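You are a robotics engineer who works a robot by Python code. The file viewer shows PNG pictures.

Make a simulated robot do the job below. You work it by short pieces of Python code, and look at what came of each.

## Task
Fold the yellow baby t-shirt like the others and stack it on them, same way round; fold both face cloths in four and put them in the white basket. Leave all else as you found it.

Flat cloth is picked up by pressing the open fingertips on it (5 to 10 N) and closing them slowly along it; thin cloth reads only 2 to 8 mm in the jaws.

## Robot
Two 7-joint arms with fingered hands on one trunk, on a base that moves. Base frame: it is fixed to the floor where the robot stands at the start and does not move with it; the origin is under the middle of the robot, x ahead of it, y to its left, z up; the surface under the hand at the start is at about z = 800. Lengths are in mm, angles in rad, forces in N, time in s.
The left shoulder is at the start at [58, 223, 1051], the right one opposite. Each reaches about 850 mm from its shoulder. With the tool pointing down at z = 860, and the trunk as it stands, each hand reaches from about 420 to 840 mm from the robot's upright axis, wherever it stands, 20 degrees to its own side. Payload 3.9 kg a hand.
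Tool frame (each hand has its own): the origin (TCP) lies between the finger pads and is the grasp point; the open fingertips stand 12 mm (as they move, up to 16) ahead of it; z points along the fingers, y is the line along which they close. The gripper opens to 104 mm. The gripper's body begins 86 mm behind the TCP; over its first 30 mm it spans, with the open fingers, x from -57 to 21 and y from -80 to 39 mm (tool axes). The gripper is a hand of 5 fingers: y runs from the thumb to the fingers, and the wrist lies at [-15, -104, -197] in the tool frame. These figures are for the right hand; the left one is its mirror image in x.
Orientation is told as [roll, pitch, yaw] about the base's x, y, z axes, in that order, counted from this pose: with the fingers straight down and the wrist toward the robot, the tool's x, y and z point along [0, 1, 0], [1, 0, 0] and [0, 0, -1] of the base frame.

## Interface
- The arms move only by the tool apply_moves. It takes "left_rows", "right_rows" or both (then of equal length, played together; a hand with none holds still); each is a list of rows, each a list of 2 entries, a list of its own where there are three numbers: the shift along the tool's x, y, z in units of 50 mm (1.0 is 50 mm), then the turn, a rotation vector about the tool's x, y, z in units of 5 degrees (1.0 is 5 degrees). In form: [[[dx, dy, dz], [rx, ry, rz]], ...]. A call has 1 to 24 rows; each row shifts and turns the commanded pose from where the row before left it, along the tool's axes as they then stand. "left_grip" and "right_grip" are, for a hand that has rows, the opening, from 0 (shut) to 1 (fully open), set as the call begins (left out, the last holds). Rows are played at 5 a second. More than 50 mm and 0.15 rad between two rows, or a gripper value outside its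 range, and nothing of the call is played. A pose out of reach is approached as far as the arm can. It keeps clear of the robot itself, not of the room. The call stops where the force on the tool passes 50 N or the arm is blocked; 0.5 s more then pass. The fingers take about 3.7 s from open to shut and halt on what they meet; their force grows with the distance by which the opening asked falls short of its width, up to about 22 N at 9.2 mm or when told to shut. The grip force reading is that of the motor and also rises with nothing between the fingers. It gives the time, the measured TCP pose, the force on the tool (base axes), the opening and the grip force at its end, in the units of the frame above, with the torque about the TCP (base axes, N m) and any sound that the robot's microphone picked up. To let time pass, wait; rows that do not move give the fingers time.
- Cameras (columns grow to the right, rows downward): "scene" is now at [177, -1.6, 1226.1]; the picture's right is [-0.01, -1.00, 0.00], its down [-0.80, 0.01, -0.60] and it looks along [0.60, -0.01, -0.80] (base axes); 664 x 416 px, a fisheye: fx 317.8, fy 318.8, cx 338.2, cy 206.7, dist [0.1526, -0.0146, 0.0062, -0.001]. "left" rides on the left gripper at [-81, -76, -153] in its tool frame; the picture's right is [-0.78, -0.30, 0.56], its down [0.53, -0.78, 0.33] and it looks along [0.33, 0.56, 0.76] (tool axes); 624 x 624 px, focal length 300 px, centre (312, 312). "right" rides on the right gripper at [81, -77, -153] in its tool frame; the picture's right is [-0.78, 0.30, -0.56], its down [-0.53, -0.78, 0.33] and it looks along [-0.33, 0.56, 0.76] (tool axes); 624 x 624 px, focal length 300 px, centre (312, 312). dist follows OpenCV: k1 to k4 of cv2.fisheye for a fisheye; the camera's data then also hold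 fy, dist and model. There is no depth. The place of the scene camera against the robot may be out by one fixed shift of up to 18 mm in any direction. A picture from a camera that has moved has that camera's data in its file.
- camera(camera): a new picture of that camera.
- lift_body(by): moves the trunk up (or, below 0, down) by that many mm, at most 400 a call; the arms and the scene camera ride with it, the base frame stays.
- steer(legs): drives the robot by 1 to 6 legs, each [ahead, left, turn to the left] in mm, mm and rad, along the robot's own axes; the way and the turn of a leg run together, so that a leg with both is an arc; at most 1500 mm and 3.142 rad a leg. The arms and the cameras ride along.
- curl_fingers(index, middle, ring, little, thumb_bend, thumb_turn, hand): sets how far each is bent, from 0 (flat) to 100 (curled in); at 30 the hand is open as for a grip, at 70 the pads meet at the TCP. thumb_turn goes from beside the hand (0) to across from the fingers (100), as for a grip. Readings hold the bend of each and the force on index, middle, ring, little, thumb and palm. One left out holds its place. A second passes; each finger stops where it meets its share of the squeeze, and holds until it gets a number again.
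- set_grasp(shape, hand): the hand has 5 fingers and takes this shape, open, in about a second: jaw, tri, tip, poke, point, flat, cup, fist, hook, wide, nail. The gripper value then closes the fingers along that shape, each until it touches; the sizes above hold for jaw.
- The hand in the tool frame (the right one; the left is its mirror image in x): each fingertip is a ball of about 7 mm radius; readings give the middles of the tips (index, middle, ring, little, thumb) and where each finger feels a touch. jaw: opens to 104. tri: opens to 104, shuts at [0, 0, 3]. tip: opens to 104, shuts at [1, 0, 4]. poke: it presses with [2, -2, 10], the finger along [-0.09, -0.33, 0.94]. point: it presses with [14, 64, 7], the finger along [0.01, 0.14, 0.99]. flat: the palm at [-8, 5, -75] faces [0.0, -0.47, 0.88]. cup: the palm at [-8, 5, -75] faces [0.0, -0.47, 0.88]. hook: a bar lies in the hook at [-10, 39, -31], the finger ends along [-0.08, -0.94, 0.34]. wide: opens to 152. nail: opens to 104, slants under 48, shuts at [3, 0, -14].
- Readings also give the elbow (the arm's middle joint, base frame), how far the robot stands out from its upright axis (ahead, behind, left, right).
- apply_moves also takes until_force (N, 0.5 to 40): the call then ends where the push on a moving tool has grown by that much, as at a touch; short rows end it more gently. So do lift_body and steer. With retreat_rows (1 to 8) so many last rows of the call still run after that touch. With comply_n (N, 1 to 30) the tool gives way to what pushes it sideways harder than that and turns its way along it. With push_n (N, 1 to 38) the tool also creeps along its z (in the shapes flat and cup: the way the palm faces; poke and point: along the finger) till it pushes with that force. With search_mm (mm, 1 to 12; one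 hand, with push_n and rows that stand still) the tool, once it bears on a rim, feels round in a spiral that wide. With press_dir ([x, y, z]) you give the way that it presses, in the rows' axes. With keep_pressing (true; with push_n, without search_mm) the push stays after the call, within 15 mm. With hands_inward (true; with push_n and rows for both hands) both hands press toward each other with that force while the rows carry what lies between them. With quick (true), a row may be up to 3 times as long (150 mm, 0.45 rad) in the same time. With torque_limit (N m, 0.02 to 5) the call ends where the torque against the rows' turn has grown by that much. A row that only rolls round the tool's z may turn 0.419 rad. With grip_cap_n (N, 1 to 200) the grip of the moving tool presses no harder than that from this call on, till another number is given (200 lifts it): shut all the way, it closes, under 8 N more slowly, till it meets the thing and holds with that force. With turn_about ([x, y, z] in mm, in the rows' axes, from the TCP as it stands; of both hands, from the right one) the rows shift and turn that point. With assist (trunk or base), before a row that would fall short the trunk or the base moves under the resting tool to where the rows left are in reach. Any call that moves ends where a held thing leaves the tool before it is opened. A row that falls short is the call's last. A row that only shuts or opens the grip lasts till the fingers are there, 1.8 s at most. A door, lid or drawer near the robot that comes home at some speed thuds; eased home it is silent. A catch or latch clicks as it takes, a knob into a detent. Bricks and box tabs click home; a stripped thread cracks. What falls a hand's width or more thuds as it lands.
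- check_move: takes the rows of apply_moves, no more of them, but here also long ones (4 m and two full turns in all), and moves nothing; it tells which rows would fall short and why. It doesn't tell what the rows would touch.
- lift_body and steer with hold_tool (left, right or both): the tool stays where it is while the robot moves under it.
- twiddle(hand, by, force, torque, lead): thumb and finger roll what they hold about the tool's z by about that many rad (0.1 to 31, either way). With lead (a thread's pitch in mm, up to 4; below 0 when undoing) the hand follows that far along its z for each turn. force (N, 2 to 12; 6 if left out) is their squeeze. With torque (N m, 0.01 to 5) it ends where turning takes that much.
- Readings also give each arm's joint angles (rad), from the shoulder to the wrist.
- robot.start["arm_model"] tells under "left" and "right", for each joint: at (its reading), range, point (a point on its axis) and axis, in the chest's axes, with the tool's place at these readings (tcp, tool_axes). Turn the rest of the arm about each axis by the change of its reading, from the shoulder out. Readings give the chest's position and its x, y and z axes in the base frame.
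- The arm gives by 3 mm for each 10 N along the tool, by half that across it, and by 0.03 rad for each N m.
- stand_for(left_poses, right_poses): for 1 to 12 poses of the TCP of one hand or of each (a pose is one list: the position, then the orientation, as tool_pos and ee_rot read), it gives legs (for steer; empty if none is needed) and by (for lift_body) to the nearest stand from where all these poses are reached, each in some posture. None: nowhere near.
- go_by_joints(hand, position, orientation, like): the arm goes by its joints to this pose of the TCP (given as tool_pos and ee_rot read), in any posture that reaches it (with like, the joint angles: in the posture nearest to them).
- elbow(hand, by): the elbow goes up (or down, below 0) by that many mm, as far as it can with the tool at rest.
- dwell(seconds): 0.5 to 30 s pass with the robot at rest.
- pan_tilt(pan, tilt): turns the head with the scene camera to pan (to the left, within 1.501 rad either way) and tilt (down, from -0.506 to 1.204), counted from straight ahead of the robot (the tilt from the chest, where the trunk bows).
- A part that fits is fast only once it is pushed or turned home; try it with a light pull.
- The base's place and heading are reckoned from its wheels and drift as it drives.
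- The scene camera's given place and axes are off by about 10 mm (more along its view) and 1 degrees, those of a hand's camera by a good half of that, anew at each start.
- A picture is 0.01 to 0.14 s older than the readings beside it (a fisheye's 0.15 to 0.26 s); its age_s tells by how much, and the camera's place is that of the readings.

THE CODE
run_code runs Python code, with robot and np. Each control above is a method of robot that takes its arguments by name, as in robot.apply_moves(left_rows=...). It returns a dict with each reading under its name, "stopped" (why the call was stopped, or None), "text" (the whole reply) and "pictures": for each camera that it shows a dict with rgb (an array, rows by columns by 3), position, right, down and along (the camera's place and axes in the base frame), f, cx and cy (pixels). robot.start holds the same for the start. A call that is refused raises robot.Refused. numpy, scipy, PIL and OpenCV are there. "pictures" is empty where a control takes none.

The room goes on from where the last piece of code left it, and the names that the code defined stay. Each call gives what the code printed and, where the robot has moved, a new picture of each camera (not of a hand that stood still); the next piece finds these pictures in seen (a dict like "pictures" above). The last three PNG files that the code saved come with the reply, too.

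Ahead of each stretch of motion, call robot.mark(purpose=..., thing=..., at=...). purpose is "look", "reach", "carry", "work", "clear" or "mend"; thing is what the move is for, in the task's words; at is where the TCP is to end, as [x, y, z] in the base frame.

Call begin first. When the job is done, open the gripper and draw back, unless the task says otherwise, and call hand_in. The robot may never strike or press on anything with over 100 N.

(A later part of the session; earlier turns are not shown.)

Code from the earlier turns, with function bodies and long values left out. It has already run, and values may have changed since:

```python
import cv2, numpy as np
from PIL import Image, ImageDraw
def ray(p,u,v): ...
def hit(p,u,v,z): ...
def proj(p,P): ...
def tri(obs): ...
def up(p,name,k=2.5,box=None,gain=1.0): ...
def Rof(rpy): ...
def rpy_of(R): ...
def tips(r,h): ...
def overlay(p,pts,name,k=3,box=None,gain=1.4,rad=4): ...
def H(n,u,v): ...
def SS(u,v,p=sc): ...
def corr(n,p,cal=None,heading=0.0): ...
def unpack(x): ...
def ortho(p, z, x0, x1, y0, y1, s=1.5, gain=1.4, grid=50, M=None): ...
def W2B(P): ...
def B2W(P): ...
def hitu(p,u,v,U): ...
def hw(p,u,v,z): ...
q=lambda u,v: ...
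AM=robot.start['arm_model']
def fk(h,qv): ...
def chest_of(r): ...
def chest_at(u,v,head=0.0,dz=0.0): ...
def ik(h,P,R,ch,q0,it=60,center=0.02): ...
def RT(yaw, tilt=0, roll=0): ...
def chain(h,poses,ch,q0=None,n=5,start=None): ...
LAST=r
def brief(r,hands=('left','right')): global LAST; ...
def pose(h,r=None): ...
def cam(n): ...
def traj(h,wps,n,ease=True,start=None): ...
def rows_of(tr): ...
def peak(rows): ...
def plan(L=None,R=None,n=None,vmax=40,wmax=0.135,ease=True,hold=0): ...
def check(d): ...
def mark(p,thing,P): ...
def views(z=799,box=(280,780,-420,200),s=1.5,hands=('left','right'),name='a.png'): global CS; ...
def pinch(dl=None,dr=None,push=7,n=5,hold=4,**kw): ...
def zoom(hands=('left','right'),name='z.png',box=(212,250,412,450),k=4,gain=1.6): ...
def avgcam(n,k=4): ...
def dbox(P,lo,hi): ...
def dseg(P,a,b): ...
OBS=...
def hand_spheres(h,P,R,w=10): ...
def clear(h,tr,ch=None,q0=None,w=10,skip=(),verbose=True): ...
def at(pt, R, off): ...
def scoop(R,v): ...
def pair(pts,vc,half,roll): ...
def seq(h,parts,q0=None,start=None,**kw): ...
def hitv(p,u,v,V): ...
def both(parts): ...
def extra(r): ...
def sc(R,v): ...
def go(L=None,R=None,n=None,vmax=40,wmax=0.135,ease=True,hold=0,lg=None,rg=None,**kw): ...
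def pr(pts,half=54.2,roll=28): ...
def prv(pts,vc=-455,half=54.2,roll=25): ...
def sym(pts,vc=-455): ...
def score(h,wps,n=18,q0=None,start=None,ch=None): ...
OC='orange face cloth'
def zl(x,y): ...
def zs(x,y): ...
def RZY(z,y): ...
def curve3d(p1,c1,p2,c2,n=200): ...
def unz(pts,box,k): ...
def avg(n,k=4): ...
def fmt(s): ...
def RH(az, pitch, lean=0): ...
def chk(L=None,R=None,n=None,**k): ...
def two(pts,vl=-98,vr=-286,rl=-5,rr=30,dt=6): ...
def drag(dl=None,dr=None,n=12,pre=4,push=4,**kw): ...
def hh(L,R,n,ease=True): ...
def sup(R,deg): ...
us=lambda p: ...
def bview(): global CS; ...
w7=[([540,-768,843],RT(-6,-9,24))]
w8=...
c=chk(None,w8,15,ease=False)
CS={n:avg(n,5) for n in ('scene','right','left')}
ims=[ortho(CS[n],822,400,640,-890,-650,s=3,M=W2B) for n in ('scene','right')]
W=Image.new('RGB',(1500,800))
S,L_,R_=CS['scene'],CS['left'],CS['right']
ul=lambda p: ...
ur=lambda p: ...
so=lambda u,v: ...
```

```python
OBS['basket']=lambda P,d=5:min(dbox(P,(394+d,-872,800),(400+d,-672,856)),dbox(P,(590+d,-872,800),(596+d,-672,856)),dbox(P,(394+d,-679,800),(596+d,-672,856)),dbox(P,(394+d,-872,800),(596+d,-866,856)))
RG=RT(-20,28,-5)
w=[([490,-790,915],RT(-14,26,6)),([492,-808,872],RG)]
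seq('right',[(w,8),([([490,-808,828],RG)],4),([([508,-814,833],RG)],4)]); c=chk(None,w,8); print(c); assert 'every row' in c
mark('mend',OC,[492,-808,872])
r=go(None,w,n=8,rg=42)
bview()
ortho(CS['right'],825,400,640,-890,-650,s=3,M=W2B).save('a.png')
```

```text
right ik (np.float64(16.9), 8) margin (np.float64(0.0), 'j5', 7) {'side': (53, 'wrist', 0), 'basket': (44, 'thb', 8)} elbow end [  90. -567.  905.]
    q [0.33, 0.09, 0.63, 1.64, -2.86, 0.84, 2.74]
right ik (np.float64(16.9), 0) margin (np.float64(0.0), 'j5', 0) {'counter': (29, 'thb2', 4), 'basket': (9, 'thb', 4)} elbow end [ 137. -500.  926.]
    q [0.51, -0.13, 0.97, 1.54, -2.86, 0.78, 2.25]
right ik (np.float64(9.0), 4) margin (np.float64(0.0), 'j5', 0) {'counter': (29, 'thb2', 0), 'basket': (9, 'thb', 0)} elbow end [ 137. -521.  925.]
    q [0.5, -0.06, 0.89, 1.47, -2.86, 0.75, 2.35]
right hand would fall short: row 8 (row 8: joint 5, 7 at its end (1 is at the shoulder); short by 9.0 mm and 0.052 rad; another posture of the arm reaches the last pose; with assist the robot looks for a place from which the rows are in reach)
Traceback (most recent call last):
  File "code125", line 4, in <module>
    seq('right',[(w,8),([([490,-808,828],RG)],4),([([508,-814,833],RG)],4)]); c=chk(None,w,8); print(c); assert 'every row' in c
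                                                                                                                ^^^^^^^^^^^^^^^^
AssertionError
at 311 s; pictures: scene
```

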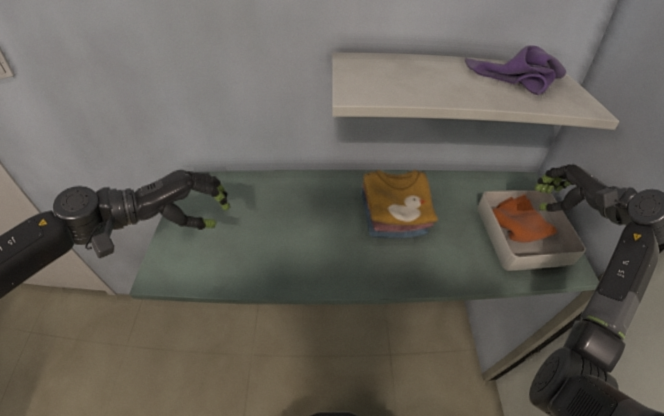

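```python
def family(h,P,R,ch=None,nseed=60,seed=0):
    ch=ch or chest_of(LAST); rng=np.random.default_rng(seed); lo,hi=np.array(AM[h]['range']).T; out=[]
    for k in range(nseed):
        q0=lo+(hi-lo)*rng.uniform(.15,.85,7); q0[3]=1.4
        q,err,ea,pts=ik(h,W2B(P),R,ch,q0,it=80)
        if err<1 and ea<.02: out.append((pts[3].round(),q.round(2)))
    out.sort(key=lambda x:(np.sign(x[1][5]),x[0][2])); last=None
    for e,q in out:
        if last is None or np.abs(q-last).max()>.25: print('  ',e.tolist(),q.tolist()); last=q
print('now'); family('right',*pose('right'))
print('grasp'); family('right',[500,-811,830],RG)
```

```text
now
   [106.0, -648.0, 936.0] [0.42, 0.35, 0.61, 1.57, 0.85, -1.33, -0.38]
   [168.0, -583.0, 952.0] [0.63, 0.13, 0.89, 1.57, 0.58, -1.54, -0.62]
   [55.0, -719.0, 957.0] [0.26, 0.61, 0.36, 1.57, 1.08, -1.07, -0.18]
   [190.0, -564.0, 966.0] [0.71, 0.07, 0.99, 1.57, 0.47, -1.6, -0.72]
   [28.0, -769.0, 997.0] [0.18, 0.83, 0.17, 1.57, 1.24, -0.84, -0.06]
   [233.0, -534.0, 1009.0] [0.91, -0.03, 1.23, 1.57, 0.23, -1.68, -0.94]
   [19.0, -794.0, 1027.0] [0.16, 0.96, 0.04, 1.57, 1.33, -0.71, -0.0]
   [249.0, -526.0, 1032.0] [1.0, -0.06, 1.34, 1.57, 0.12, -1.7, -1.05]
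   [39.0, -846.0, 1184.0] [1.23, 1.41, -1.6, 1.57, 2.1, -0.12, -0.2]
   [54.0, -843.0, 1214.0] [1.81, 1.37, -2.29, 1.57, -2.79, -0.07, -1.5]
   [294.0, -578.0, 1251.0] [1.76, 0.11, 2.23, 1.57, -0.73, -1.44, -1.84]
   [112.0, -642.0, 936.0] [0.43, 0.33, 0.64, 1.57, -2.32, 1.35, 2.74]
   [179.0, -574.0, 958.0] [0.67, 0.1, 0.94, 1.57, -2.61, 1.57, 2.47]
   [53.0, -723.0, 960.0] [0.25, 0.63, 0.35, 1.57, -2.05, 1.05, 2.97]
   [217.0, -544.0, 990.0] [0.83, 0.0, 1.14, 1.57, -2.81, 1.66, 2.29]
   [37.0, -846.0, 1178.0] [1.11, 1.41, -1.46, 1.57, -1.12, 0.14, 2.99]
   [299.0, -537.0, 1179.0] [1.52, -0.02, 1.94, 1.57, 2.68, 1.61, 1.54]
   [38.0, -846.0, 1181.0] [1.16, 1.41, -1.52, 1.57, -1.08, 0.13, 2.96]
   [300.0, -542.0, 1191.0] [1.56, -0.01, 1.99, 1.57, 2.64, 1.58, 1.5]
   [48.0, -845.0, 1203.0] [1.63, 1.39, -2.07, 1.57, -0.33, 0.07, 2.29]
   [52.0, -844.0, 1210.0] [1.75, 1.38, -2.22, 1.57, 0.13, 0.07, 1.86]
   [58.0, -842.0, 1223.0] [1.92, 1.35, -2.44, 1.57, 0.77, 0.09, 1.26]
   [62.0, -840.0, 1230.0] [-1.15, 1.82, 0.61, 1.57, 0.97, 0.11, 1.08]
   [63.0, -840.0, 1230.0] [1.99, 1.33, -2.54, 1.57, 0.99, 0.11, 1.06]
   [63.0, -840.0, 1230.0] [-1.15, 1.82, 0.6, 1.57, 0.99, 0.11, 1.07]
   [63.0, -840.0, 1231.0] [2.0, 1.32, -2.55, 1.57, 1.02, 0.11, 1.04]
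   [298.0, -565.0, 1233.0] [1.7, 0.07, 2.15, 1.57, 2.48, 1.49, 1.36]
   [66.0, -839.0, 1236.0] [-1.1, 1.84, 0.53, 1.57, 1.12, 0.13, 0.96]
   [278.0, -615.0, 1289.0] [1.89, 0.23, 2.4, 1.57, 2.26, 1.3, 1.16]
grasp
   [74.0, -587.0, 903.0] [0.28, 0.16, 0.54, 1.5, 0.19, -0.69, -0.29]
   [105.0, -544.0, 910.0] [0.39, 0.02, 0.73, 1.5, 0.22, -0.72, -0.58]
   [34.0, -674.0, 923.0] [0.16, 0.46, 0.2, 1.5, 0.09, -0.64, 0.28]
   [24.0, -732.0, 959.0] [0.14, 0.68, -0.05, 1.5, -0.0, -0.62, 0.69]
   [183.0, -479.0, 961.0] [0.7, -0.2, 1.2, 1.5, 0.22, -0.82, -1.15]
   [30.0, -777.0, 1006.0] [0.2, 0.9, -0.34, 1.5, -0.09, -0.64, 1.09]
   [230.0, -465.0, 1014.0] [0.94, -0.25, 1.53, 1.5, 0.19, -0.87, -1.49]
   [265.0, -472.0, 1070.0] [1.16, -0.22, 1.84, 1.5, 0.14, -0.91, -1.79]
   [64.0, -817.0, 1089.0] [0.6, 1.15, -1.07, 1.5, -0.19, -0.69, 1.65]
   [276.0, -480.0, 1093.0] [1.25, -0.19, 1.96, 1.5, 0.12, -0.92, -1.91]
   [68.0, -818.0, 1095.0] [0.65, 1.16, -1.14, 1.5, -0.19, -0.69, 1.69]
   [80.0, -821.0, 1114.0] [0.84, 1.18, -1.4, 1.5, -0.21, -0.71, 1.82]
   [292.0, -504.0, 1135.0] [1.39, -0.12, 2.17, 1.5, 0.07, -0.94, -2.13]
   [99.0, -820.0, 1141.0] [1.12, 1.18, -1.78, 1.5, -0.22, -0.73, 1.99]
   [143.0, -805.0, 1189.0] [1.56, 1.06, -2.43, 1.5, -0.23, -0.78, 2.33]
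at 311 s; pictures: none, as the robot has not moved
```

```python
def jpath(h,q1,n=10,q0=None):
    q0=np.array(q0 if q0 is not None else LAST[h+'_joint angles']); cp,cR=chest_of(LAST); tr=[]
    for t in np.linspace(0,1,n+1):
        p,Rr,pts,axs=fk(h,q0+(np.array(q1)-q0)*t); P=B2W(cR@p+cp); R=cR@Rr
        sp=hand_spheres(h,P,R,40)+[(P,30,'tcp')]
        b=min((round(float(f(c))-rad),k,nm) for k,f in OBS.items() for c,rad,nm in sp)
        print('  ',P.round(),np.round(B2W(R[:,2]*100)/100,2).tolist(),b)
for seed in ([0.2,0.9,-0.34,1.5,-0.09,-0.64,1.09],[0.28,0.16,0.54,1.5,0.19,-0.69,-0.29],[0.84,1.18,-1.4,1.5,-0.21,-0.71,1.82]):
    q1,err,ea,pts=ik('right',W2B([485,-800,900]),RG,chest_of(LAST),seed); print(q1.round(2),pts[3].round()); jpath('right',q1,6)
for via in [([470,-755,935],RT(-6,45,22)),([470,-765,935],RT(-6,52,15)),([470,-765,935],RT(-10,40,10))]:
    w=[via,([490,-805,885],RG),([490,-808,828],RG)]
    print(fmt(score('right',w)),chk(None,w,16))
```

```text
[ 0.2  1.  -0.3  1.7  0.1 -0.8  1.1] [  18. -805. 1044.]
   [ 488. -748.  945.] [0.38, 0.34, -0.86] (54, 'side', 'wrist')
   [ 529. -727. 1036.] [0.69, 0.28, -0.67] (-2, 'shelf', 'knuck')
   [ 543. -708. 1109.] [0.87, 0.26, -0.42] (-30, 'shelf', 'tcp')
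   [ 549. -711. 1142.] [0.95, 0.2, -0.26] (-19, 'shelf', 'tcp')
   [ 558. -738. 1117.] [0.95, 0.05, -0.31] (-30, 'shelf', 'tcp')
   [ 549. -772. 1027.] [0.81, -0.12, -0.58] (-1, 'shelf', 'knuck')
   [ 485. -800.  900.] [0.41, -0.24, -0.88] (49, 'basket', 'tcp')
[ 0.3  0.1  0.6  1.7  0.1 -0.9 -0.2] [  79. -584.  904.]
   [ 488. -748.  945.] [0.38, 0.34, -0.86] (54, 'side', 'wrist')
   [ 530. -740. 1038.] [0.8, 0.22, -0.56] (-2, 'shelf', 'pip')
   [ 531. -775. 1120.] [0.98, -0.03, -0.18] (-30, 'shelf', 'tcp')
   [ 509. -841. 1141.] [0.93, -0.37, -0.05] (-20, 'shelf', 'tcp')
   [ 492. -892. 1087.] [0.77, -0.58, -0.27] (10, 'side', 'tcp')
   [ 489. -881.  988.] [0.59, -0.5, -0.63] (21, 'side', 'tcp')
   [ 485. -800.  900.] [0.41, -0.24, -0.88] (49, 'basket', 'tcp')
[ 0.9  1.3 -1.4  1.7 -0.  -0.8  1.6] [  56. -837. 1151.]
   [ 488. -748.  945.] [0.38, 0.34, -0.86] (54, 'side', 'wrist')
   [ 557. -670. 1082.] [0.66, 0.33, -0.67] (-6, 'shelf', 'tcp')
   [ 572. -586. 1163.] [0.76, 0.44, -0.47] (2, 'shelf', 'tcp')
   [ 576. -545. 1180.] [0.79, 0.49, -0.37] (16, 'shelf', 'thb2')
   [ 589. -567. 1133.] [0.81, 0.39, -0.43] (-28, 'shelf', 'tcp')
   [ 579. -658. 1028.] [0.75, 0.12, -0.65] (-12, 'shelf', 'knuck')
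   [ 485. -800.  900.] [0.41, -0.24, -0.88] (49, 'basket', 'tcp')
([5.7, 0.24, 0.0, 17.9], [0.51, -0.13, 0.97, 1.54, -2.86, 0.78, 2.25]) right hand would fall short: row 13 (row 13: joint 5 at its end (1 is at the shoulder); short by 10.0 mm and 0.07 rad; another posture of the arm reaches the last pose; with assist the robot looks for a place from which the rows are in reach)
([6.2, 0.24, 0.0, 18.4], [0.51, -0.13, 0.97, 1.54, -2.86, 0.78, 2.25]) right hand would fall short: row 13 (row 13: joint 5, 7 at its end (1 is at the shoulder); short by 6.0 mm and 0.07 rad; another posture of the arm reaches the last pose; with assist the robot looks for a place from which the rows are in reach)
([4.6, 0.21, 0.0, 19.1], [0.51, -0.13, 0.97, 1.54, -2.86, 0.78, 2.25]) right hand would fall short: row 12, 13 (row 12: joint 5 at its end (1 is at the shoulder); short by 7.0 mm and 0.052 rad; another posture of the arm reaches the last pose; with assist the robot looks for a place from which the rows are in reach)
at 311 s; pictures: scene
```

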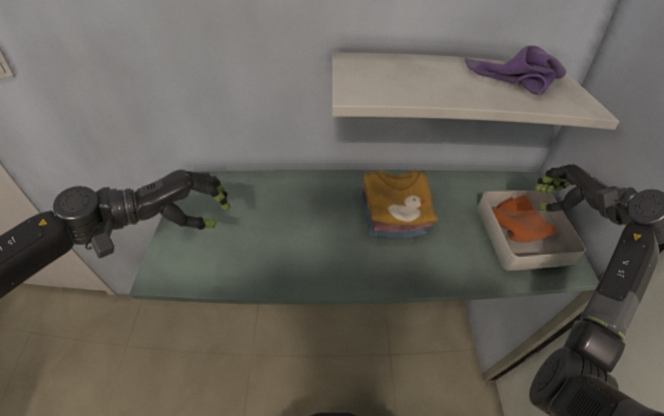

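```python
RG=RT(-4,28,14)
w=[([488,-785,915],RT(-5,26,18)),([490,-803,872],RG)]
wg=[([488,-805,829],RG)]; wc=[([508,-806,835],RG)]
wu=[([500,-795,900],RT(-4,40,18)),([440,-740,1010],RT(0,58,22)),([430,-560,1130],RT(8,55,24)),([460,-330,1170],RT(22,45,22)),([480,-230,1160],RT(30,42,20))]
seq('right',[(w,8),(wg,4),(wc,4),(wu,24)])
print(chk(None,w+wg,12))
d=plan(None,w+wg+wu,24,ease=False); print(robot.check_move(**d)['text'][:400])
```

```text
right ik (np.float64(0.0), 8) margin (np.float64(0.27), 'j7', 0) {'side': (19, 'wrist', 7), 'basket': (40, 'thb', 8)} elbow end [  97. -642.  929.]
    q [0.38, 0.32, 0.73, 1.35, -2.21, 1.14, 2.35]
right ik (np.float64(0.0), 4) margin (np.float64(0.65), 'j5', 0) {'side': (17, 'wrist', 4), 'counter': (29, 'thb2', 4), 'basket': (2, 'thb', 4)} elbow end [  93. -638.  925.]
    q [0.37, 0.31, 0.75, 1.24, -2.16, 1.07, 2.22]
right ik (np.float64(0.0), 4) margin (np.float64(0.68), 'j5', 4) {'side': (16, 'wrist', 4), 'counter': (29, 'thb2', 0), 'basket': (2, 'thb', 0)} elbow end [ 109. -643.  935.]
    q [0.43, 0.32, 0.72, 1.18, -2.18, 1.05, 2.22]
right ik (np.float64(0.1), 24) margin (np.float64(0.0), 'j7', 23) {'shelf': (59, 'thb2', 22), 'side': (15, 'wrist', 2), 'counter': (35, 'thb2', 0), 'basket': (22, 'thb', 0)} elbow end [ 174. -409.  977.]
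    q [0.67, -0.36, -0.14, 1.91, -2.7, 1.33, 3.0]
every row is in reach
right hand would fall short: row 22, 23, 24 (row 22: the arm would meet the robot's body; short by 34.0 mm and 0.035 rad; another posture of the arm reaches the last pose; with assist the robot looks for a place from which the rows are in reach)
right fingertips at the last pose, as now bent (base frame): [[522.0, -116.0, 1173.0], [536.0, -126.0, 1169.0], [548.0, -136.0, 1168.0], [558.0, -152.0, 1
at 311 s; pictures: scene
```

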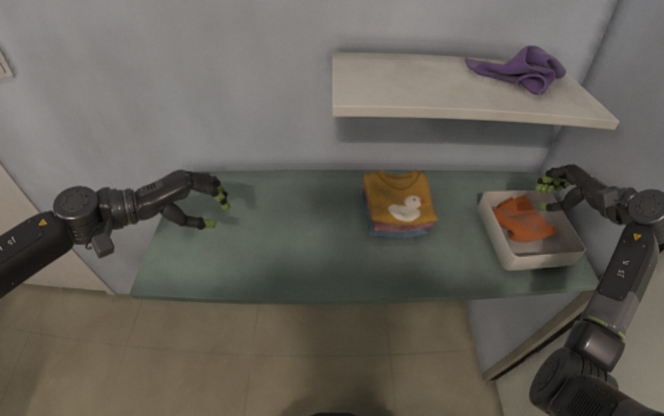

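```python
for P,R in [([480,-765,925],RT(-6,48,20)),([480,-765,925],RT(-6,60,20))]:
    print(P); family('right',P,R,nseed=90)
```

```text
[480, -765, 925]
   [52.0, -623.0, 906.0] [0.22, 0.26, 0.72, 1.52, 1.36, -0.97, -0.97]
   [5.0, -683.0, 923.0] [0.07, 0.47, 0.48, 1.52, 1.62, -0.69, -0.93]
   [141.0, -553.0, 929.0] [0.53, 0.03, 1.12, 1.52, 1.02, -1.35, -1.13]
   [-17.0, -727.0, 950.0] [-0.02, 0.64, 0.32, 1.52, 1.86, -0.49, -0.99]
   [202.0, -529.0, 975.0] [0.78, -0.05, 1.43, 1.52, 0.75, -1.57, -1.31]
   [-27.0, -760.0, 980.0] [-0.07, 0.79, 0.18, 1.52, 2.18, -0.35, -1.17]
   [-29.0, -782.0, 1005.0] [-0.09, 0.9, 0.07, 1.52, 2.56, -0.26, -1.45]
   [245.0, -528.0, 1026.0] [1.0, -0.05, 1.69, 1.52, 0.5, -1.71, -1.51]
   [-21.0, -815.0, 1054.0] [-0.07, 1.09, -0.16, 1.52, -2.68, -0.25, -2.3]
   [-2.0, -835.0, 1103.0] [0.09, 1.26, -0.52, 1.52, -2.06, -0.39, -2.75]
   [289.0, -573.0, 1135.0] [1.39, 0.09, 2.16, 1.52, -0.03, -1.82, -1.95]
   [24.0, -843.0, 1146.0] [0.62, 1.38, -1.23, 1.52, -1.76, -0.56, -2.88]
   [290.0, -583.0, 1150.0] [1.44, 0.13, 2.23, 1.52, -0.11, -1.81, -2.02]
   [35.0, -844.0, 1159.0] [0.91, 1.39, -1.58, 1.52, -1.69, -0.62, -2.9]
   [46.0, -843.0, 1173.0] [1.21, 1.38, -1.94, 1.52, -1.62, -0.69, -2.91]
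   [57.0, -841.0, 1184.0] [1.43, 1.35, -2.21, 1.52, -1.56, -0.74, -2.91]
   [56.0, -618.0, 906.0] [0.24, 0.25, 0.74, 1.52, -1.8, 0.99, 2.17]
   [139.0, -554.0, 928.0] [0.52, 0.03, 1.11, 1.52, -2.12, 1.34, 2.01]
   [-27.0, -763.0, 983.0] [-0.07, 0.8, 0.17, 1.52, -0.92, 0.34, 1.95]
   [229.0, -527.0, 1004.0] [0.91, -0.06, 1.58, 1.52, -2.53, 1.66, 1.72]
   [-29.0, -784.0, 1008.0] [-0.09, 0.91, 0.06, 1.52, -0.52, 0.26, 1.65]
   [-28.0, -794.0, 1021.0] [-0.09, 0.96, 0.0, 1.52, -0.26, 0.24, 1.43]
   [244.0, -528.0, 1024.0] [0.99, -0.05, 1.68, 1.52, -2.63, 1.7, 1.64]
   [-28.0, -797.0, 1025.0] [-0.09, 0.98, -0.02, 1.52, -0.16, 0.23, 1.36]
   [-25.0, -805.0, 1038.0] [-0.09, 1.03, -0.08, 1.52, 0.13, 0.23, 1.11]
   [-21.0, -815.0, 1056.0] [-0.07, 1.1, -0.17, 1.52, 0.49, 0.25, 0.82]
   [-8.0, -831.0, 1091.0] [0.03, 1.23, -0.41, 1.52, 0.98, 0.35, 0.46]
   [4.0, -838.0, 1116.0] [0.18, 1.31, -0.67, 1.52, 1.19, 0.44, 0.33]
   [17.0, -842.0, 1136.0] [0.43, 1.36, -1.0, 1.52, 1.32, 0.52, 0.28]
   [38.0, -844.0, 1164.0] [1.01, 1.39, -1.69, 1.52, 1.48, 0.64, 0.24]
   [62.0, -840.0, 1189.0] [1.51, 1.34, -2.32, 1.52, 1.6, 0.77, 0.23]
   [275.0, -652.0, 1217.0] [1.67, 0.36, 2.54, 1.52, 2.62, 1.7, 0.79]
[480, -765, 925]
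   [55.0, -607.0, 902.0] [0.23, 0.21, 0.78, 1.41, 1.64, -0.97, -1.33]
   [18.0, -648.0, 908.0] [0.11, 0.35, 0.58, 1.41, 1.9, -0.78, -1.38]
   [94.0, -574.0, 908.0] [0.36, 0.1, 0.97, 1.41, 1.45, -1.15, -1.33]
   [10.0, -660.0, 913.0] [0.08, 0.39, 0.53, 1.41, 1.98, -0.72, -1.41]
   [145.0, -546.0, 931.0] [0.55, 0.0, 1.23, 1.41, 1.21, -1.37, -1.39]
   [-18.0, -717.0, 943.0] [-0.02, 0.61, 0.29, 1.41, 2.47, -0.52, -1.67]
   [233.0, -535.0, 1010.0] [0.94, -0.03, 1.74, 1.41, 0.74, -1.73, -1.63]
   [-23.0, -788.0, 1012.0] [-0.06, 0.94, -0.1, 1.41, -2.74, -0.47, -2.42]
   [243.0, -539.0, 1024.0] [1.0, -0.02, 1.81, 1.41, 0.66, -1.77, -1.67]
   [-7.0, -816.0, 1059.0] [0.03, 1.12, -0.42, 1.41, -2.25, -0.59, -2.74]
   [275.0, -570.0, 1088.0] [1.24, 0.08, 2.13, 1.41, 0.29, -1.89, -1.93]
   [37.0, -836.0, 1125.0] [0.62, 1.3, -1.32, 1.41, -1.78, -0.86, -2.93]
   [50.0, -836.0, 1138.0] [0.85, 1.31, -1.62, 1.41, -1.7, -0.93, -2.94]
   [62.0, -835.0, 1150.0] [1.06, 1.3, -1.9, 1.41, -1.62, -0.99, -2.95]
   [86.0, -831.0, 1169.0] [1.36, 1.24, -2.31, 1.41, -1.5, -1.1, -2.95]
   [49.0, -613.0, 902.0] [0.21, 0.23, 0.75, 1.41, -1.46, 0.94, 1.81]
   [-5.0, -685.0, 924.0] [0.03, 0.48, 0.42, 1.41, -0.98, 0.63, 1.65]
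   [-23.0, -733.0, 955.0] [-0.04, 0.67, 0.22, 1.41, -0.48, 0.48, 1.35]
   [-26.0, -754.0, 974.0] [-0.06, 0.77, 0.11, 1.41, -0.17, 0.45, 1.13]
   [208.0, -532.0, 981.0] [0.82, -0.04, 1.57, 1.41, -2.24, 1.62, 1.61]
   [-26.0, -768.0, 989.0] [-0.07, 0.83, 0.03, 1.41, 0.06, 0.45, 0.96]
   [225.0, -533.0, 1000.0] [0.9, -0.04, 1.68, 1.41, -2.35, 1.69, 1.55]
   [-25.0, -781.0, 1003.0] [-0.07, 0.9, -0.05, 1.41, 0.27, 0.46, 0.81]
   [233.0, -535.0, 1009.0] [0.94, -0.03, 1.74, 1.41, -2.4, 1.72, 1.52]
   [-18.0, -801.0, 1031.0] [-0.04, 1.01, -0.22, 1.41, 0.62, 0.51, 0.57]
   [-7.0, -817.0, 1060.0] [0.03, 1.12, -0.43, 1.41, 0.91, 0.6, 0.39]
   [10.0, -828.0, 1089.0] [0.2, 1.22, -0.73, 1.41, 1.13, 0.71, 0.28]
   [27.0, -834.0, 1113.0] [0.44, 1.28, -1.08, 1.41, 1.29, 0.8, 0.23]
   [55.0, -836.0, 1144.0] [0.95, 1.3, -1.75, 1.41, 1.48, 0.95, 0.19]
   [85.0, -831.0, 1169.0] [1.35, 1.25, -2.29, 1.41, 1.63, 1.09, 0.19]
at 311 s; pictures: none, as the robot has not moved
```

```python
w=[([480,-765,925],RT(-6,48,20))]
seq('right',[(w,5)]); c=chk(None,w,5); print(c); assert 'every row' in c
mark('mend',OC,[480,-765,925])
r=go(None,w,n=5,rg=42)
```

```text
right ik (np.float64(0.0), 5) margin (np.float64(0.27), 'j7', 0) {'side': (47, 'wrist', 5)} elbow end [  80. -596.  907.]
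    q [0.32, 0.17, 0.85, 1.52, -1.9, 1.1, 2.13]
every row is in reach
t 312.4 stopped: None {}
  right W [ 479.9 -765.8  925.1] z [0.73, 0.27, -0.63] y [0.66, -0.07, 0.74] F [-0.7  0.4  0.3] w 40.6 gf 0.1 ff [0.1, 0.0, 0.1, 0.0, 0.0, 0.0] elb [  65. -611.  905.] q [0.264, 0.222, 0.782, 1.518, -1.827, 1.031, 2.159]
at 312 s; pictures: scene, right
```

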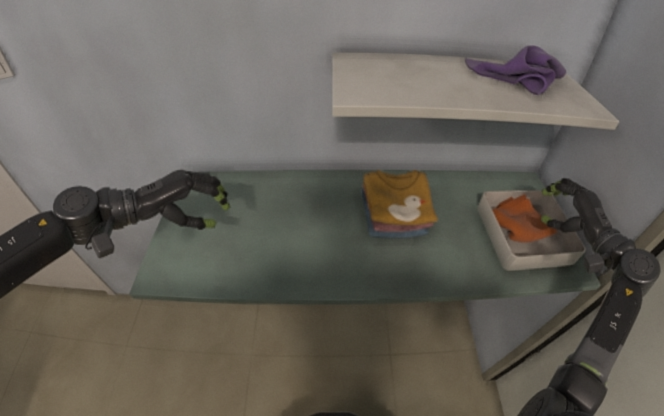

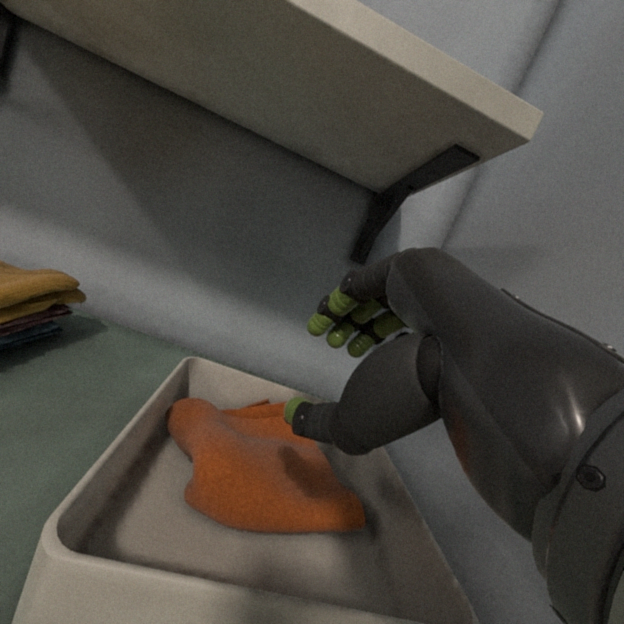

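```python
r=robot.elbow(hand='right',by=40); brief(r,['right']); print(r['text'].split('clock')[0][:300])
if B2W(r['right_elbow'])[1]<-660:
    r=robot.elbow(hand='right',by=125); brief(r,['right']); print(r['text'].split('clock')[0][:300])
```

```text
t 313.7 stopped: None {}
  right W [ 480.4 -765.2  925. ] z [0.73, 0.27, -0.63] y [0.67, -0.07, 0.74] F [-0.5  0.3 -0.2] w 40.6 gf 0.0 ff [0.0, 0.0, 0.1, 0.0, 0.1, 0.1] elb [ 169. -541.  945.] q [0.637, -0.012, 1.251, 1.52, -2.234, 1.457, 1.943]
at 314 s; pictures: scene
```

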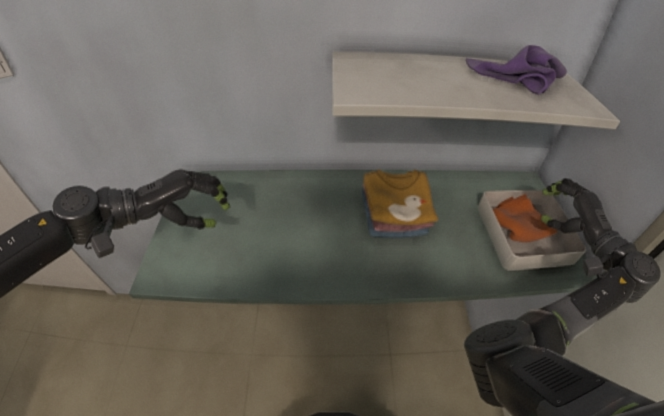

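```python
for P,R in [([470,-765,925],RT(-6,48,20)),([470,-790,900],RT(-15,35,0)),([400,-740,930],RT(-6,48,20))]:
  for seed in ([-0.07,1.1,-0.17,1.52,0.49,0.25,0.82],[-0.07,0.9,0.06,1.52,-0.5,0.26,1.65],[0.2,0.9,-0.34,1.5,-0.09,-0.64,1.09]):
    q1,err,ea,pts=ik('right',W2B(P),R,chest_of(LAST),seed); print(P,q1.round(2),pts[3].round()); jpath('right',q1,4)
```

```text
[470, -765, 925] [-0.1  1.1 -0.1  1.6  0.5  0.3  0.8] [ -31. -816. 1057.]
   [ 479. -765.  927.] [0.73, 0.27, -0.63] (47, 'side', 'wrist')
   [ 480. -803. 1074.] [0.95, 0.11, -0.28] (8, 'side', 'wrist')
   [ 475. -773. 1143.] [0.97, 0.21, -0.06] (3, 'shelf', 'tcp')
   [ 491. -754. 1096.] [0.94, 0.28, -0.19] (-12, 'shelf', 'tcp')
   [ 470. -765.  925.] [0.73, 0.27, -0.63] (47, 'side', 'wrist')
[470, -765, 925] [-0.1  0.9  0.1  1.6 -0.5  0.3  1.6] [ -39. -785. 1009.]
   [ 479. -765.  927.] [0.73, 0.27, -0.63] (47, 'side', 'wrist')
   [ 481. -817. 1014.] [0.88, 0.1, -0.47] (11, 'side', 'wrist')
   [ 486. -804. 1059.] [0.92, 0.13, -0.37] (10, 'side', 'wrist')
   [ 491. -775. 1031.] [0.88, 0.23, -0.42] (28, 'shelf', 'pip')
   [ 470. -765.  925.] [0.73, 0.27, -0.63] (47, 'side', 'wrist')
[470, -765, 925] [-0.1  1.   0.   1.6 -0.1  0.2  1.3] [ -37. -799. 1029.]
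   [ 479. -765.  927.] [0.73, 0.27, -0.63] (47, 'side', 'wrist')
   [ 482. -813. 1039.] [0.92, 0.09, -0.39] (9, 'side', 'wrist')
   [ 483. -793. 1094.] [0.96, 0.16, -0.24] (-5, 'shelf', 'tcp')
   [ 491. -767. 1059.] [0.91, 0.25, -0.32] (20, 'shelf', 'tcp')
   [ 470. -765.  925.] [0.73, 0.27, -0.63] (47, 'side', 'wrist')
[470, -790, 900] [-0.1  0.7  0.1  1.8  0.2 -0.6  0.6] [ -27. -748.  968.]
   [ 479. -765.  927.] [0.73, 0.27, -0.63] (47, 'side', 'wrist')
   [ 479. -846. 1077.] [0.97, -0.13, -0.22] (9, 'shelf', 'tcp')
   [ 469. -865. 1157.] [0.96, -0.29, 0.01] (21, 'shelf', 'tcp')
   [ 493. -857. 1097.] [0.91, -0.32, -0.25] (-8, 'shelf', 'tcp')
   [ 470. -790.  900.] [0.55, -0.15, -0.82] (40, 'basket', 'thb2')
[470, -790, 900] [ 0.1  1.2 -0.4  1.8 -0.3 -0.6  1.6] [  -4. -831. 1093.]
   [ 479. -765.  927.] [0.73, 0.27, -0.63] (47, 'side', 'wrist')
   [ 504. -831. 1111.] [0.95, -0.03, -0.32] (-28, 'shelf', 'tcp')
   [ 525. -781. 1192.] [0.99, 0.02, -0.15] (23, 'shelf', 'thb2')
   [ 545. -743. 1110.] [0.93, 0.04, -0.37] (-30, 'shelf', 'tcp')
   [ 470. -790.  900.] [0.55, -0.15, -0.82] (40, 'basket', 'thb2')
[470, -790, 900] [-0.1  1.1 -0.1  1.8 -0.1 -0.5  1.2] [ -21. -809. 1044.]
   [ 479. -765.  927.] [0.73, 0.27, -0.63] (47, 'side', 'wrist')
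   [ 489. -842. 1089.] [0.95, -0.07, -0.3] (-6, 'shelf', 'tcp')
   [ 499. -822. 1172.] [0.99, -0.1, -0.1] (11, 'shelf', 'tcp')
   [ 523. -794. 1107.] [0.95, -0.09, -0.31] (-30, 'shelf', 'tcp')
   [ 470. -790.  900.] [0.55, -0.15, -0.82] (40, 'basket', 'thb2')
[400, -740, 930] [-0.6  1.   0.2  1.8  0.5  0.2  0.7] [-103. -805. 1056.]
   [ 479. -765.  927.] [0.73, 0.27, -0.63] (47, 'side', 'wrist')
   [ 440. -830. 1045.] [0.95, 0.01, -0.31] (1, 'side', 'wrist')
   [ 414. -809. 1118.] [0.99, 0.07, -0.08] (1, 'side', 'wrist')
   [ 420. -779. 1089.] [0.97, 0.17, -0.18] (32, 'side', 'wrist')
   [ 400. -740.  930.] [0.73, 0.27, -0.63] (44, 'basket', 'tcp')
[400, -740, 930] [-0.5  0.8  0.3  1.8 -0.5  0.2  1.6] [-110. -775. 1014.]
   [ 479. -765.  927.] [0.73, 0.27, -0.63] (47, 'side', 'wrist')
   [ 447. -836.  994.] [0.87, 0.02, -0.5] (9, 'side', 'wrist')
   [ 433. -826. 1041.] [0.92, 0.02, -0.39] (8, 'side', 'wrist')
   [ 426. -783. 1025.] [0.89, 0.15, -0.43] (34, 'side', 'wrist')
   [ 400. -740.  930.] [0.73, 0.27, -0.63] (44, 'basket', 'tcp')
[400, -740, 930] [-0.5  0.9  0.3  1.8 -0.2  0.2  1.4] [-109. -784. 1025.]
   [ 479. -765.  927.] [0.73, 0.27, -0.63] (47, 'side', 'wrist')
   [ 446. -835. 1008.] [0.89, 0.01, -0.45] (7, 'side', 'wrist')
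   [ 430. -822. 1062.] [0.95, 0.03, -0.31] (6, 'side', 'wrist')
   [ 426. -780. 1042.] [0.92, 0.16, -0.36] (33, 'side', 'wrist')
   [ 400. -740.  930.] [0.73, 0.27, -0.63] (44, 'basket', 'tcp')
at 314 s; pictures: none, as the robot has not moved
```

```python
RG=RT(-4,27,14)
w=[([488,-795,885],RT(-5,34,16)),([490,-803,858],RG)]
seq('right',[(w,6),(wg,4),(wc,4)]); c=chk(None,w+wg,10); print(c); assert 'every row' in c
mark('mend',OC,[490,-803,858])
r=go(None,w,n=6)
bview()
ortho(CS['right'],825,400,640,-890,-650,s=3,M=W2B).save('a.png')
```

```text
right ik (np.float64(0.0), 6) margin (np.float64(0.3), 'j5', 6) {'side': (19, 'wrist', 6), 'counter': (59, 'thb2', 6), 'basket': (28, 'thb', 6)} elbow end [ 171. -583.  953.]
    q [0.65, 0.12, 1.12, 1.32, -2.56, 1.37, 2.06]
right ik (np.float64(0.0), 4) margin (np.float64(0.3), 'j5', 0) {'side': (17, 'wrist', 4), 'counter': (29, 'thb2', 4), 'basket': (2, 'thb', 4)} elbow end [ 164. -586.  948.]
    q [0.62, 0.13, 1.15, 1.24, -2.51, 1.31, 1.98]
right ik (np.float64(0.0), 4) margin (np.float64(0.33), 'j5', 4) {'side': (16, 'wrist', 4), 'counter': (29, 'thb2', 0), 'basket': (2, 'thb', 0)} elbow end [ 174. -592.  958.]
    q [0.67, 0.15, 1.13, 1.18, -2.54, 1.28, 1.98]
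every row is in reach
t 315.3 stopped: None {}
  right W [ 489.3 -802.8  857.8] z [0.46, 0.22, -0.86] y [0.89, -0.06, 0.45] F [-0.3  0.2  0.2] w 40.6 gf 0.1 ff [0.0, 0.0, 0.0, 0.0, 0.0, 0.1] elb [ 135. -607.  935.] q [0.511, 0.201, 0.935, 1.332, -2.393, 1.271, 2.203]
at 315 s; pictures: scene, right, z.png, a.png
```

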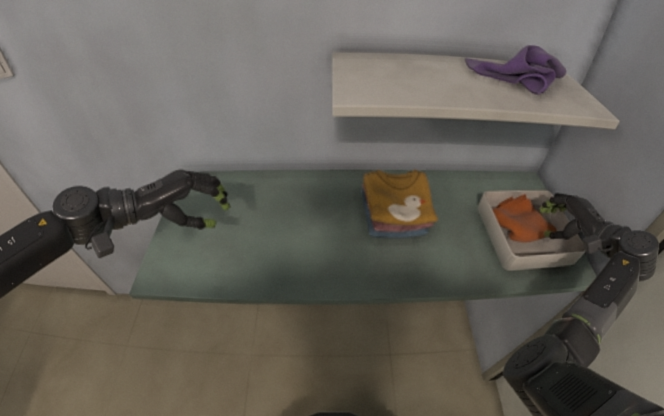

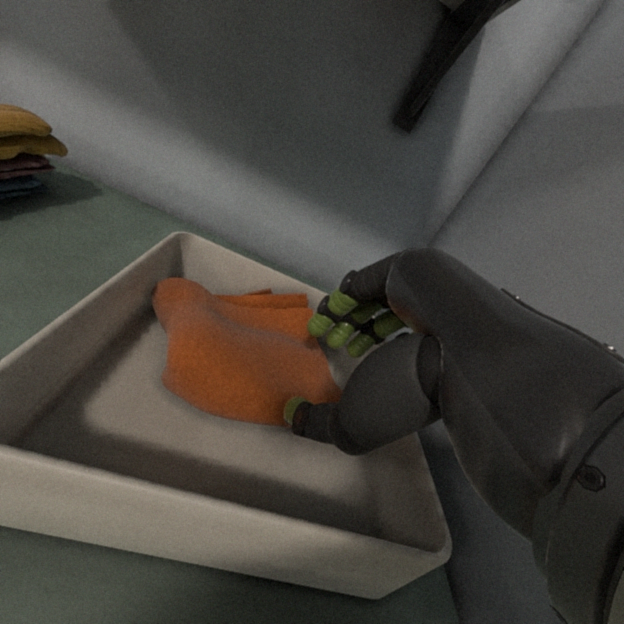

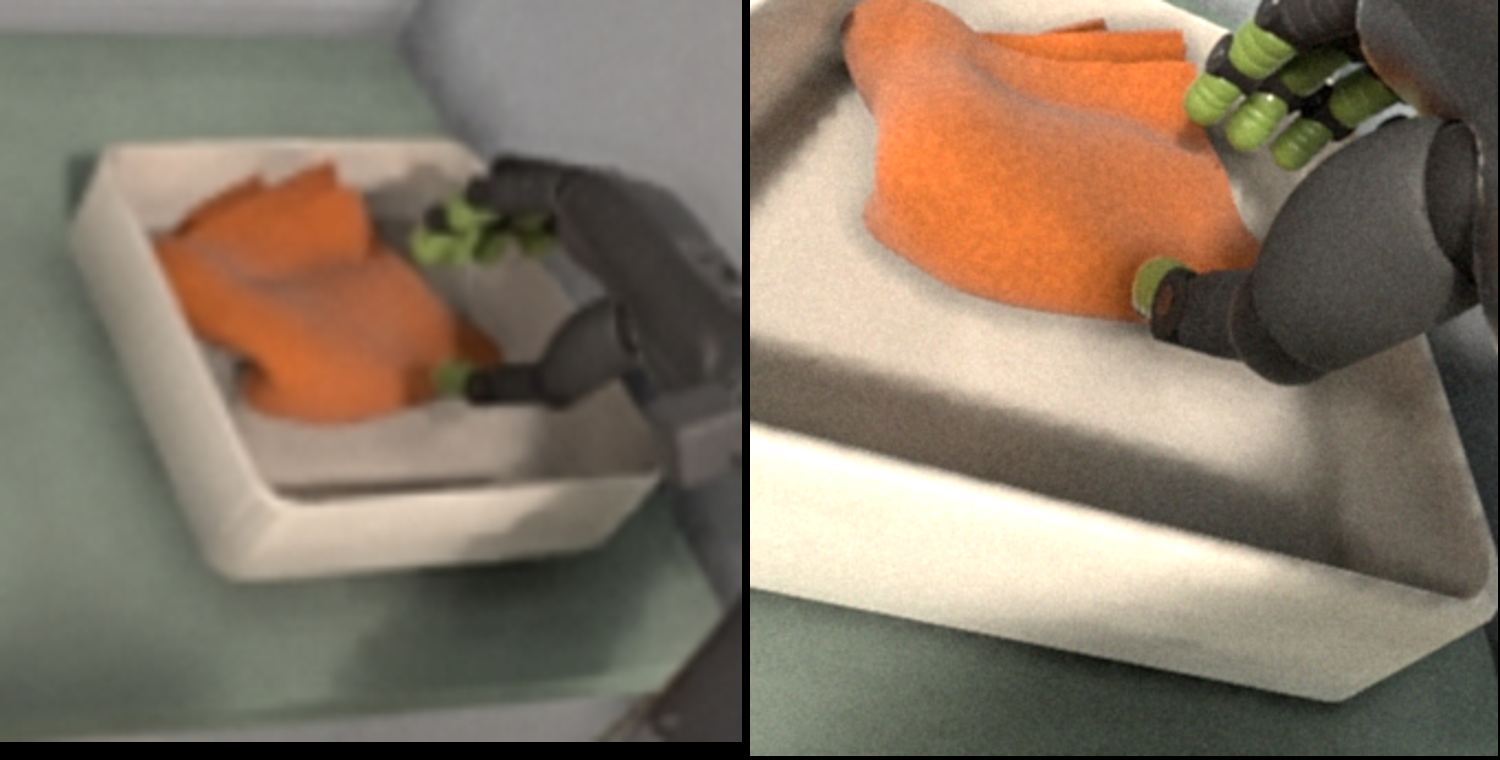

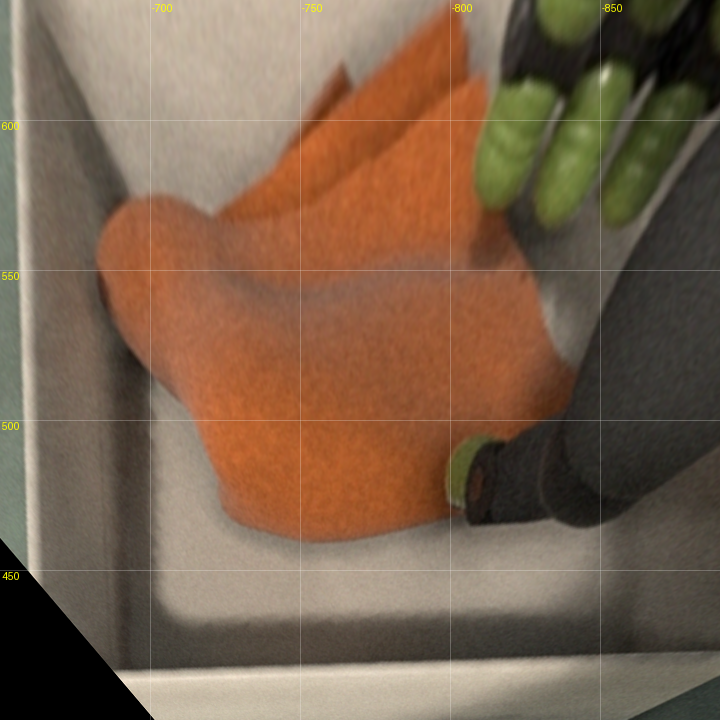

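```python
RG=RT(-4,23,13)
wg=[([486,-809,825],RG)]; wc=[([504,-810,828],RG)]
seq('right',[(wg,4),(wc,4)])
mark('mend',OC,[504,-810,828])
r=go(None,wg,n=5)
r=go(None,wc,n=7,ease=False,hold=3,rg=0)
bview()
```

```text
right ik (np.float64(0.0), 4) margin (np.float64(0.43), 'j5', 4) {'side': (16, 'wrist', 4), 'counter': (28, 'thb2', 4), 'basket': (5, 'thb', 4)} elbow end [ 133. -613.  936.]
    q [0.51, 0.22, 0.92, 1.24, -2.43, 1.23, 2.18]
right ik (np.float64(0.0), 4) margin (np.float64(0.41), 'j5', 4) {'side': (15, 'wrist', 3), 'counter': (28, 'thb2', 0), 'basket': (5, 'thb', 0)} elbow end [ 144. -618.  945.]
    q [0.55, 0.24, 0.9, 1.17, -2.45, 1.2, 2.18]
t 316.7 stopped: None {}
  right W [ 486.4 -809.7  826.9] z [0.39, 0.19, -0.9] y [0.92, -0.06, 0.39] F [-0.5  0.2  2.4] w 40.6 gf 0.0 ff [0.0, 0.1, 0.0, 0.0, 2.0, 0.1] elb [ 124. -622.  933.] q [0.471, 0.251, 0.86, 1.248, -2.386, 1.199, 2.224]
t 319.0 stopped: None {}
  right W [ 504.  -809.9  828.3] z [0.39, 0.19, -0.9] y [0.92, -0.06, 0.39] F [-0.1  0.4  2.7] w 0.0 gf 21.7 ff [0.0, 0.1, 0.1, 0.7, 0.0, 0.1] elb [ 134. -626.  941.] q [0.515, 0.267, 0.838, 1.182, -2.398, 1.166, 2.217]
at 319 s; pictures: scene, right, z.png
```

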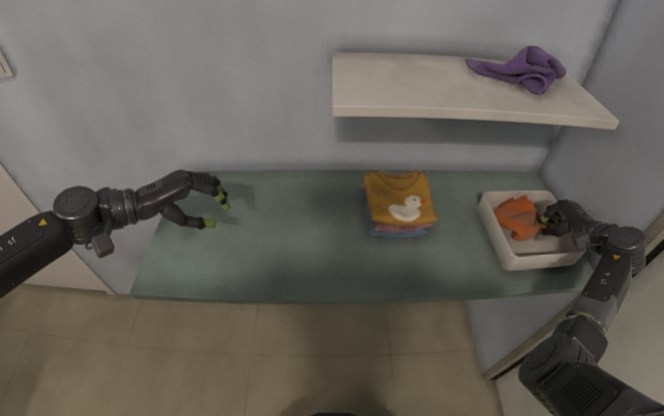

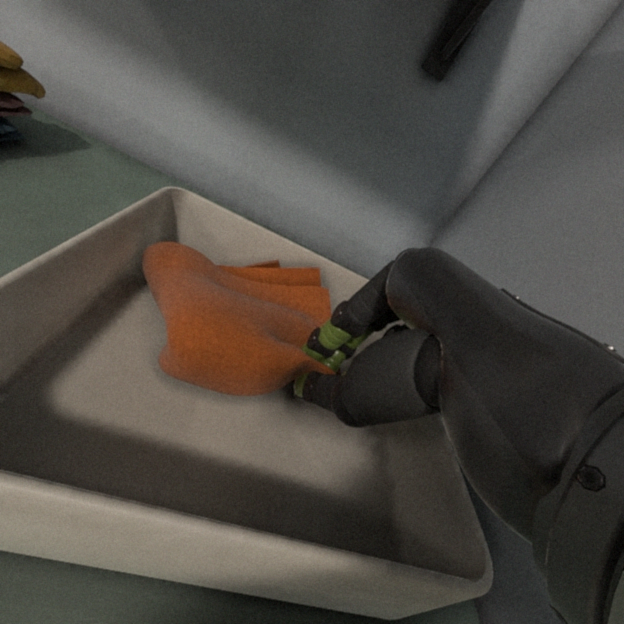

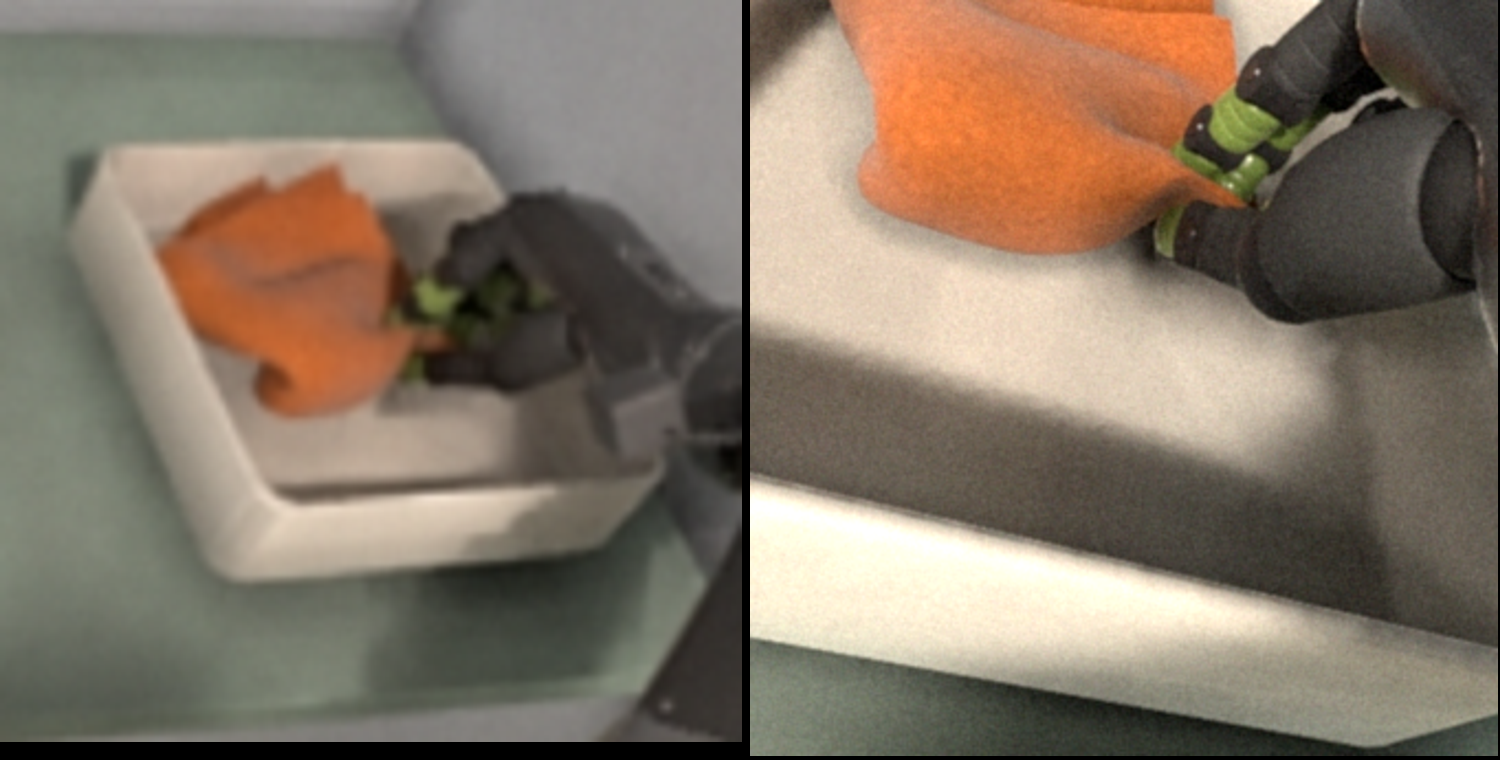

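```python
w=[([496,-795,900],RT(-4,32,15)),([470,-772,990],RT(-2,45,18))]
w2=[([440,-750,1100],RT(0,52,20)),([430,-700,1165],RT(2,56,22)),([425,-560,1170],RT(6,58,24)),([425,-470,1150],RT(10,58,24))]
seq('right',[(w,8),(w2,16)]); c=chk(None,w+w2,22); print(c); assert 'every row' in c
mark('mend',OC,[470,-772,990])
r=go(None,w,n=9)
CS={n:cam(n) for n in ('scene','left','right')}
W=Image.new('RGB',(1500,800))
W.paste(overlay(CS['scene'],[],None,k=5,box=(480,130,630,290),gain=1.5),(0,0))
W.paste(overlay(CS['left'],[],None,k=4.2,box=(410,60,588,250),gain=1.7),(750,0)); W.save('z.png')
```

```text
right ik (np.float64(0.0), 8) margin (np.float64(0.46), 'j5', 0) {'side': (15, 'wrist', 0), 'counter': (31, 'thb2', 0), 'basket': (18, 'pip', 0)} elbow end [ 127. -597.  928.]
    q [0.48, 0.17, 0.95, 1.64, -2.11, 1.38, 2.29]
right ik (np.float64(0.0), 16) margin (np.float64(0.17), 'j4', 16) {'shelf': (50, 'pip', 3), 'side': (30, 'wrist', 2)} elbow end [ 106. -469.  915.]
    q [0.39, -0.2, 0.41, 2.34, -2.28, 1.33, 2.75]
every row is in reach
t 321.3 stopped: None {}
  right W [ 469.9 -772.5  989. ] z [0.69, 0.28, -0.67] y [0.71, -0.03, 0.71] F [-0.5  0.1 -0.3] w 0.0 gf 22.4 ff [0.0, 0.0, 0.1, 0.0, 0.1, 0.0] elb [ 102. -616.  920.] q [0.394, 0.232, 0.867, 1.648, -2.025, 1.276, 2.349]
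at 321 s; pictures: scene, right, z.png
```

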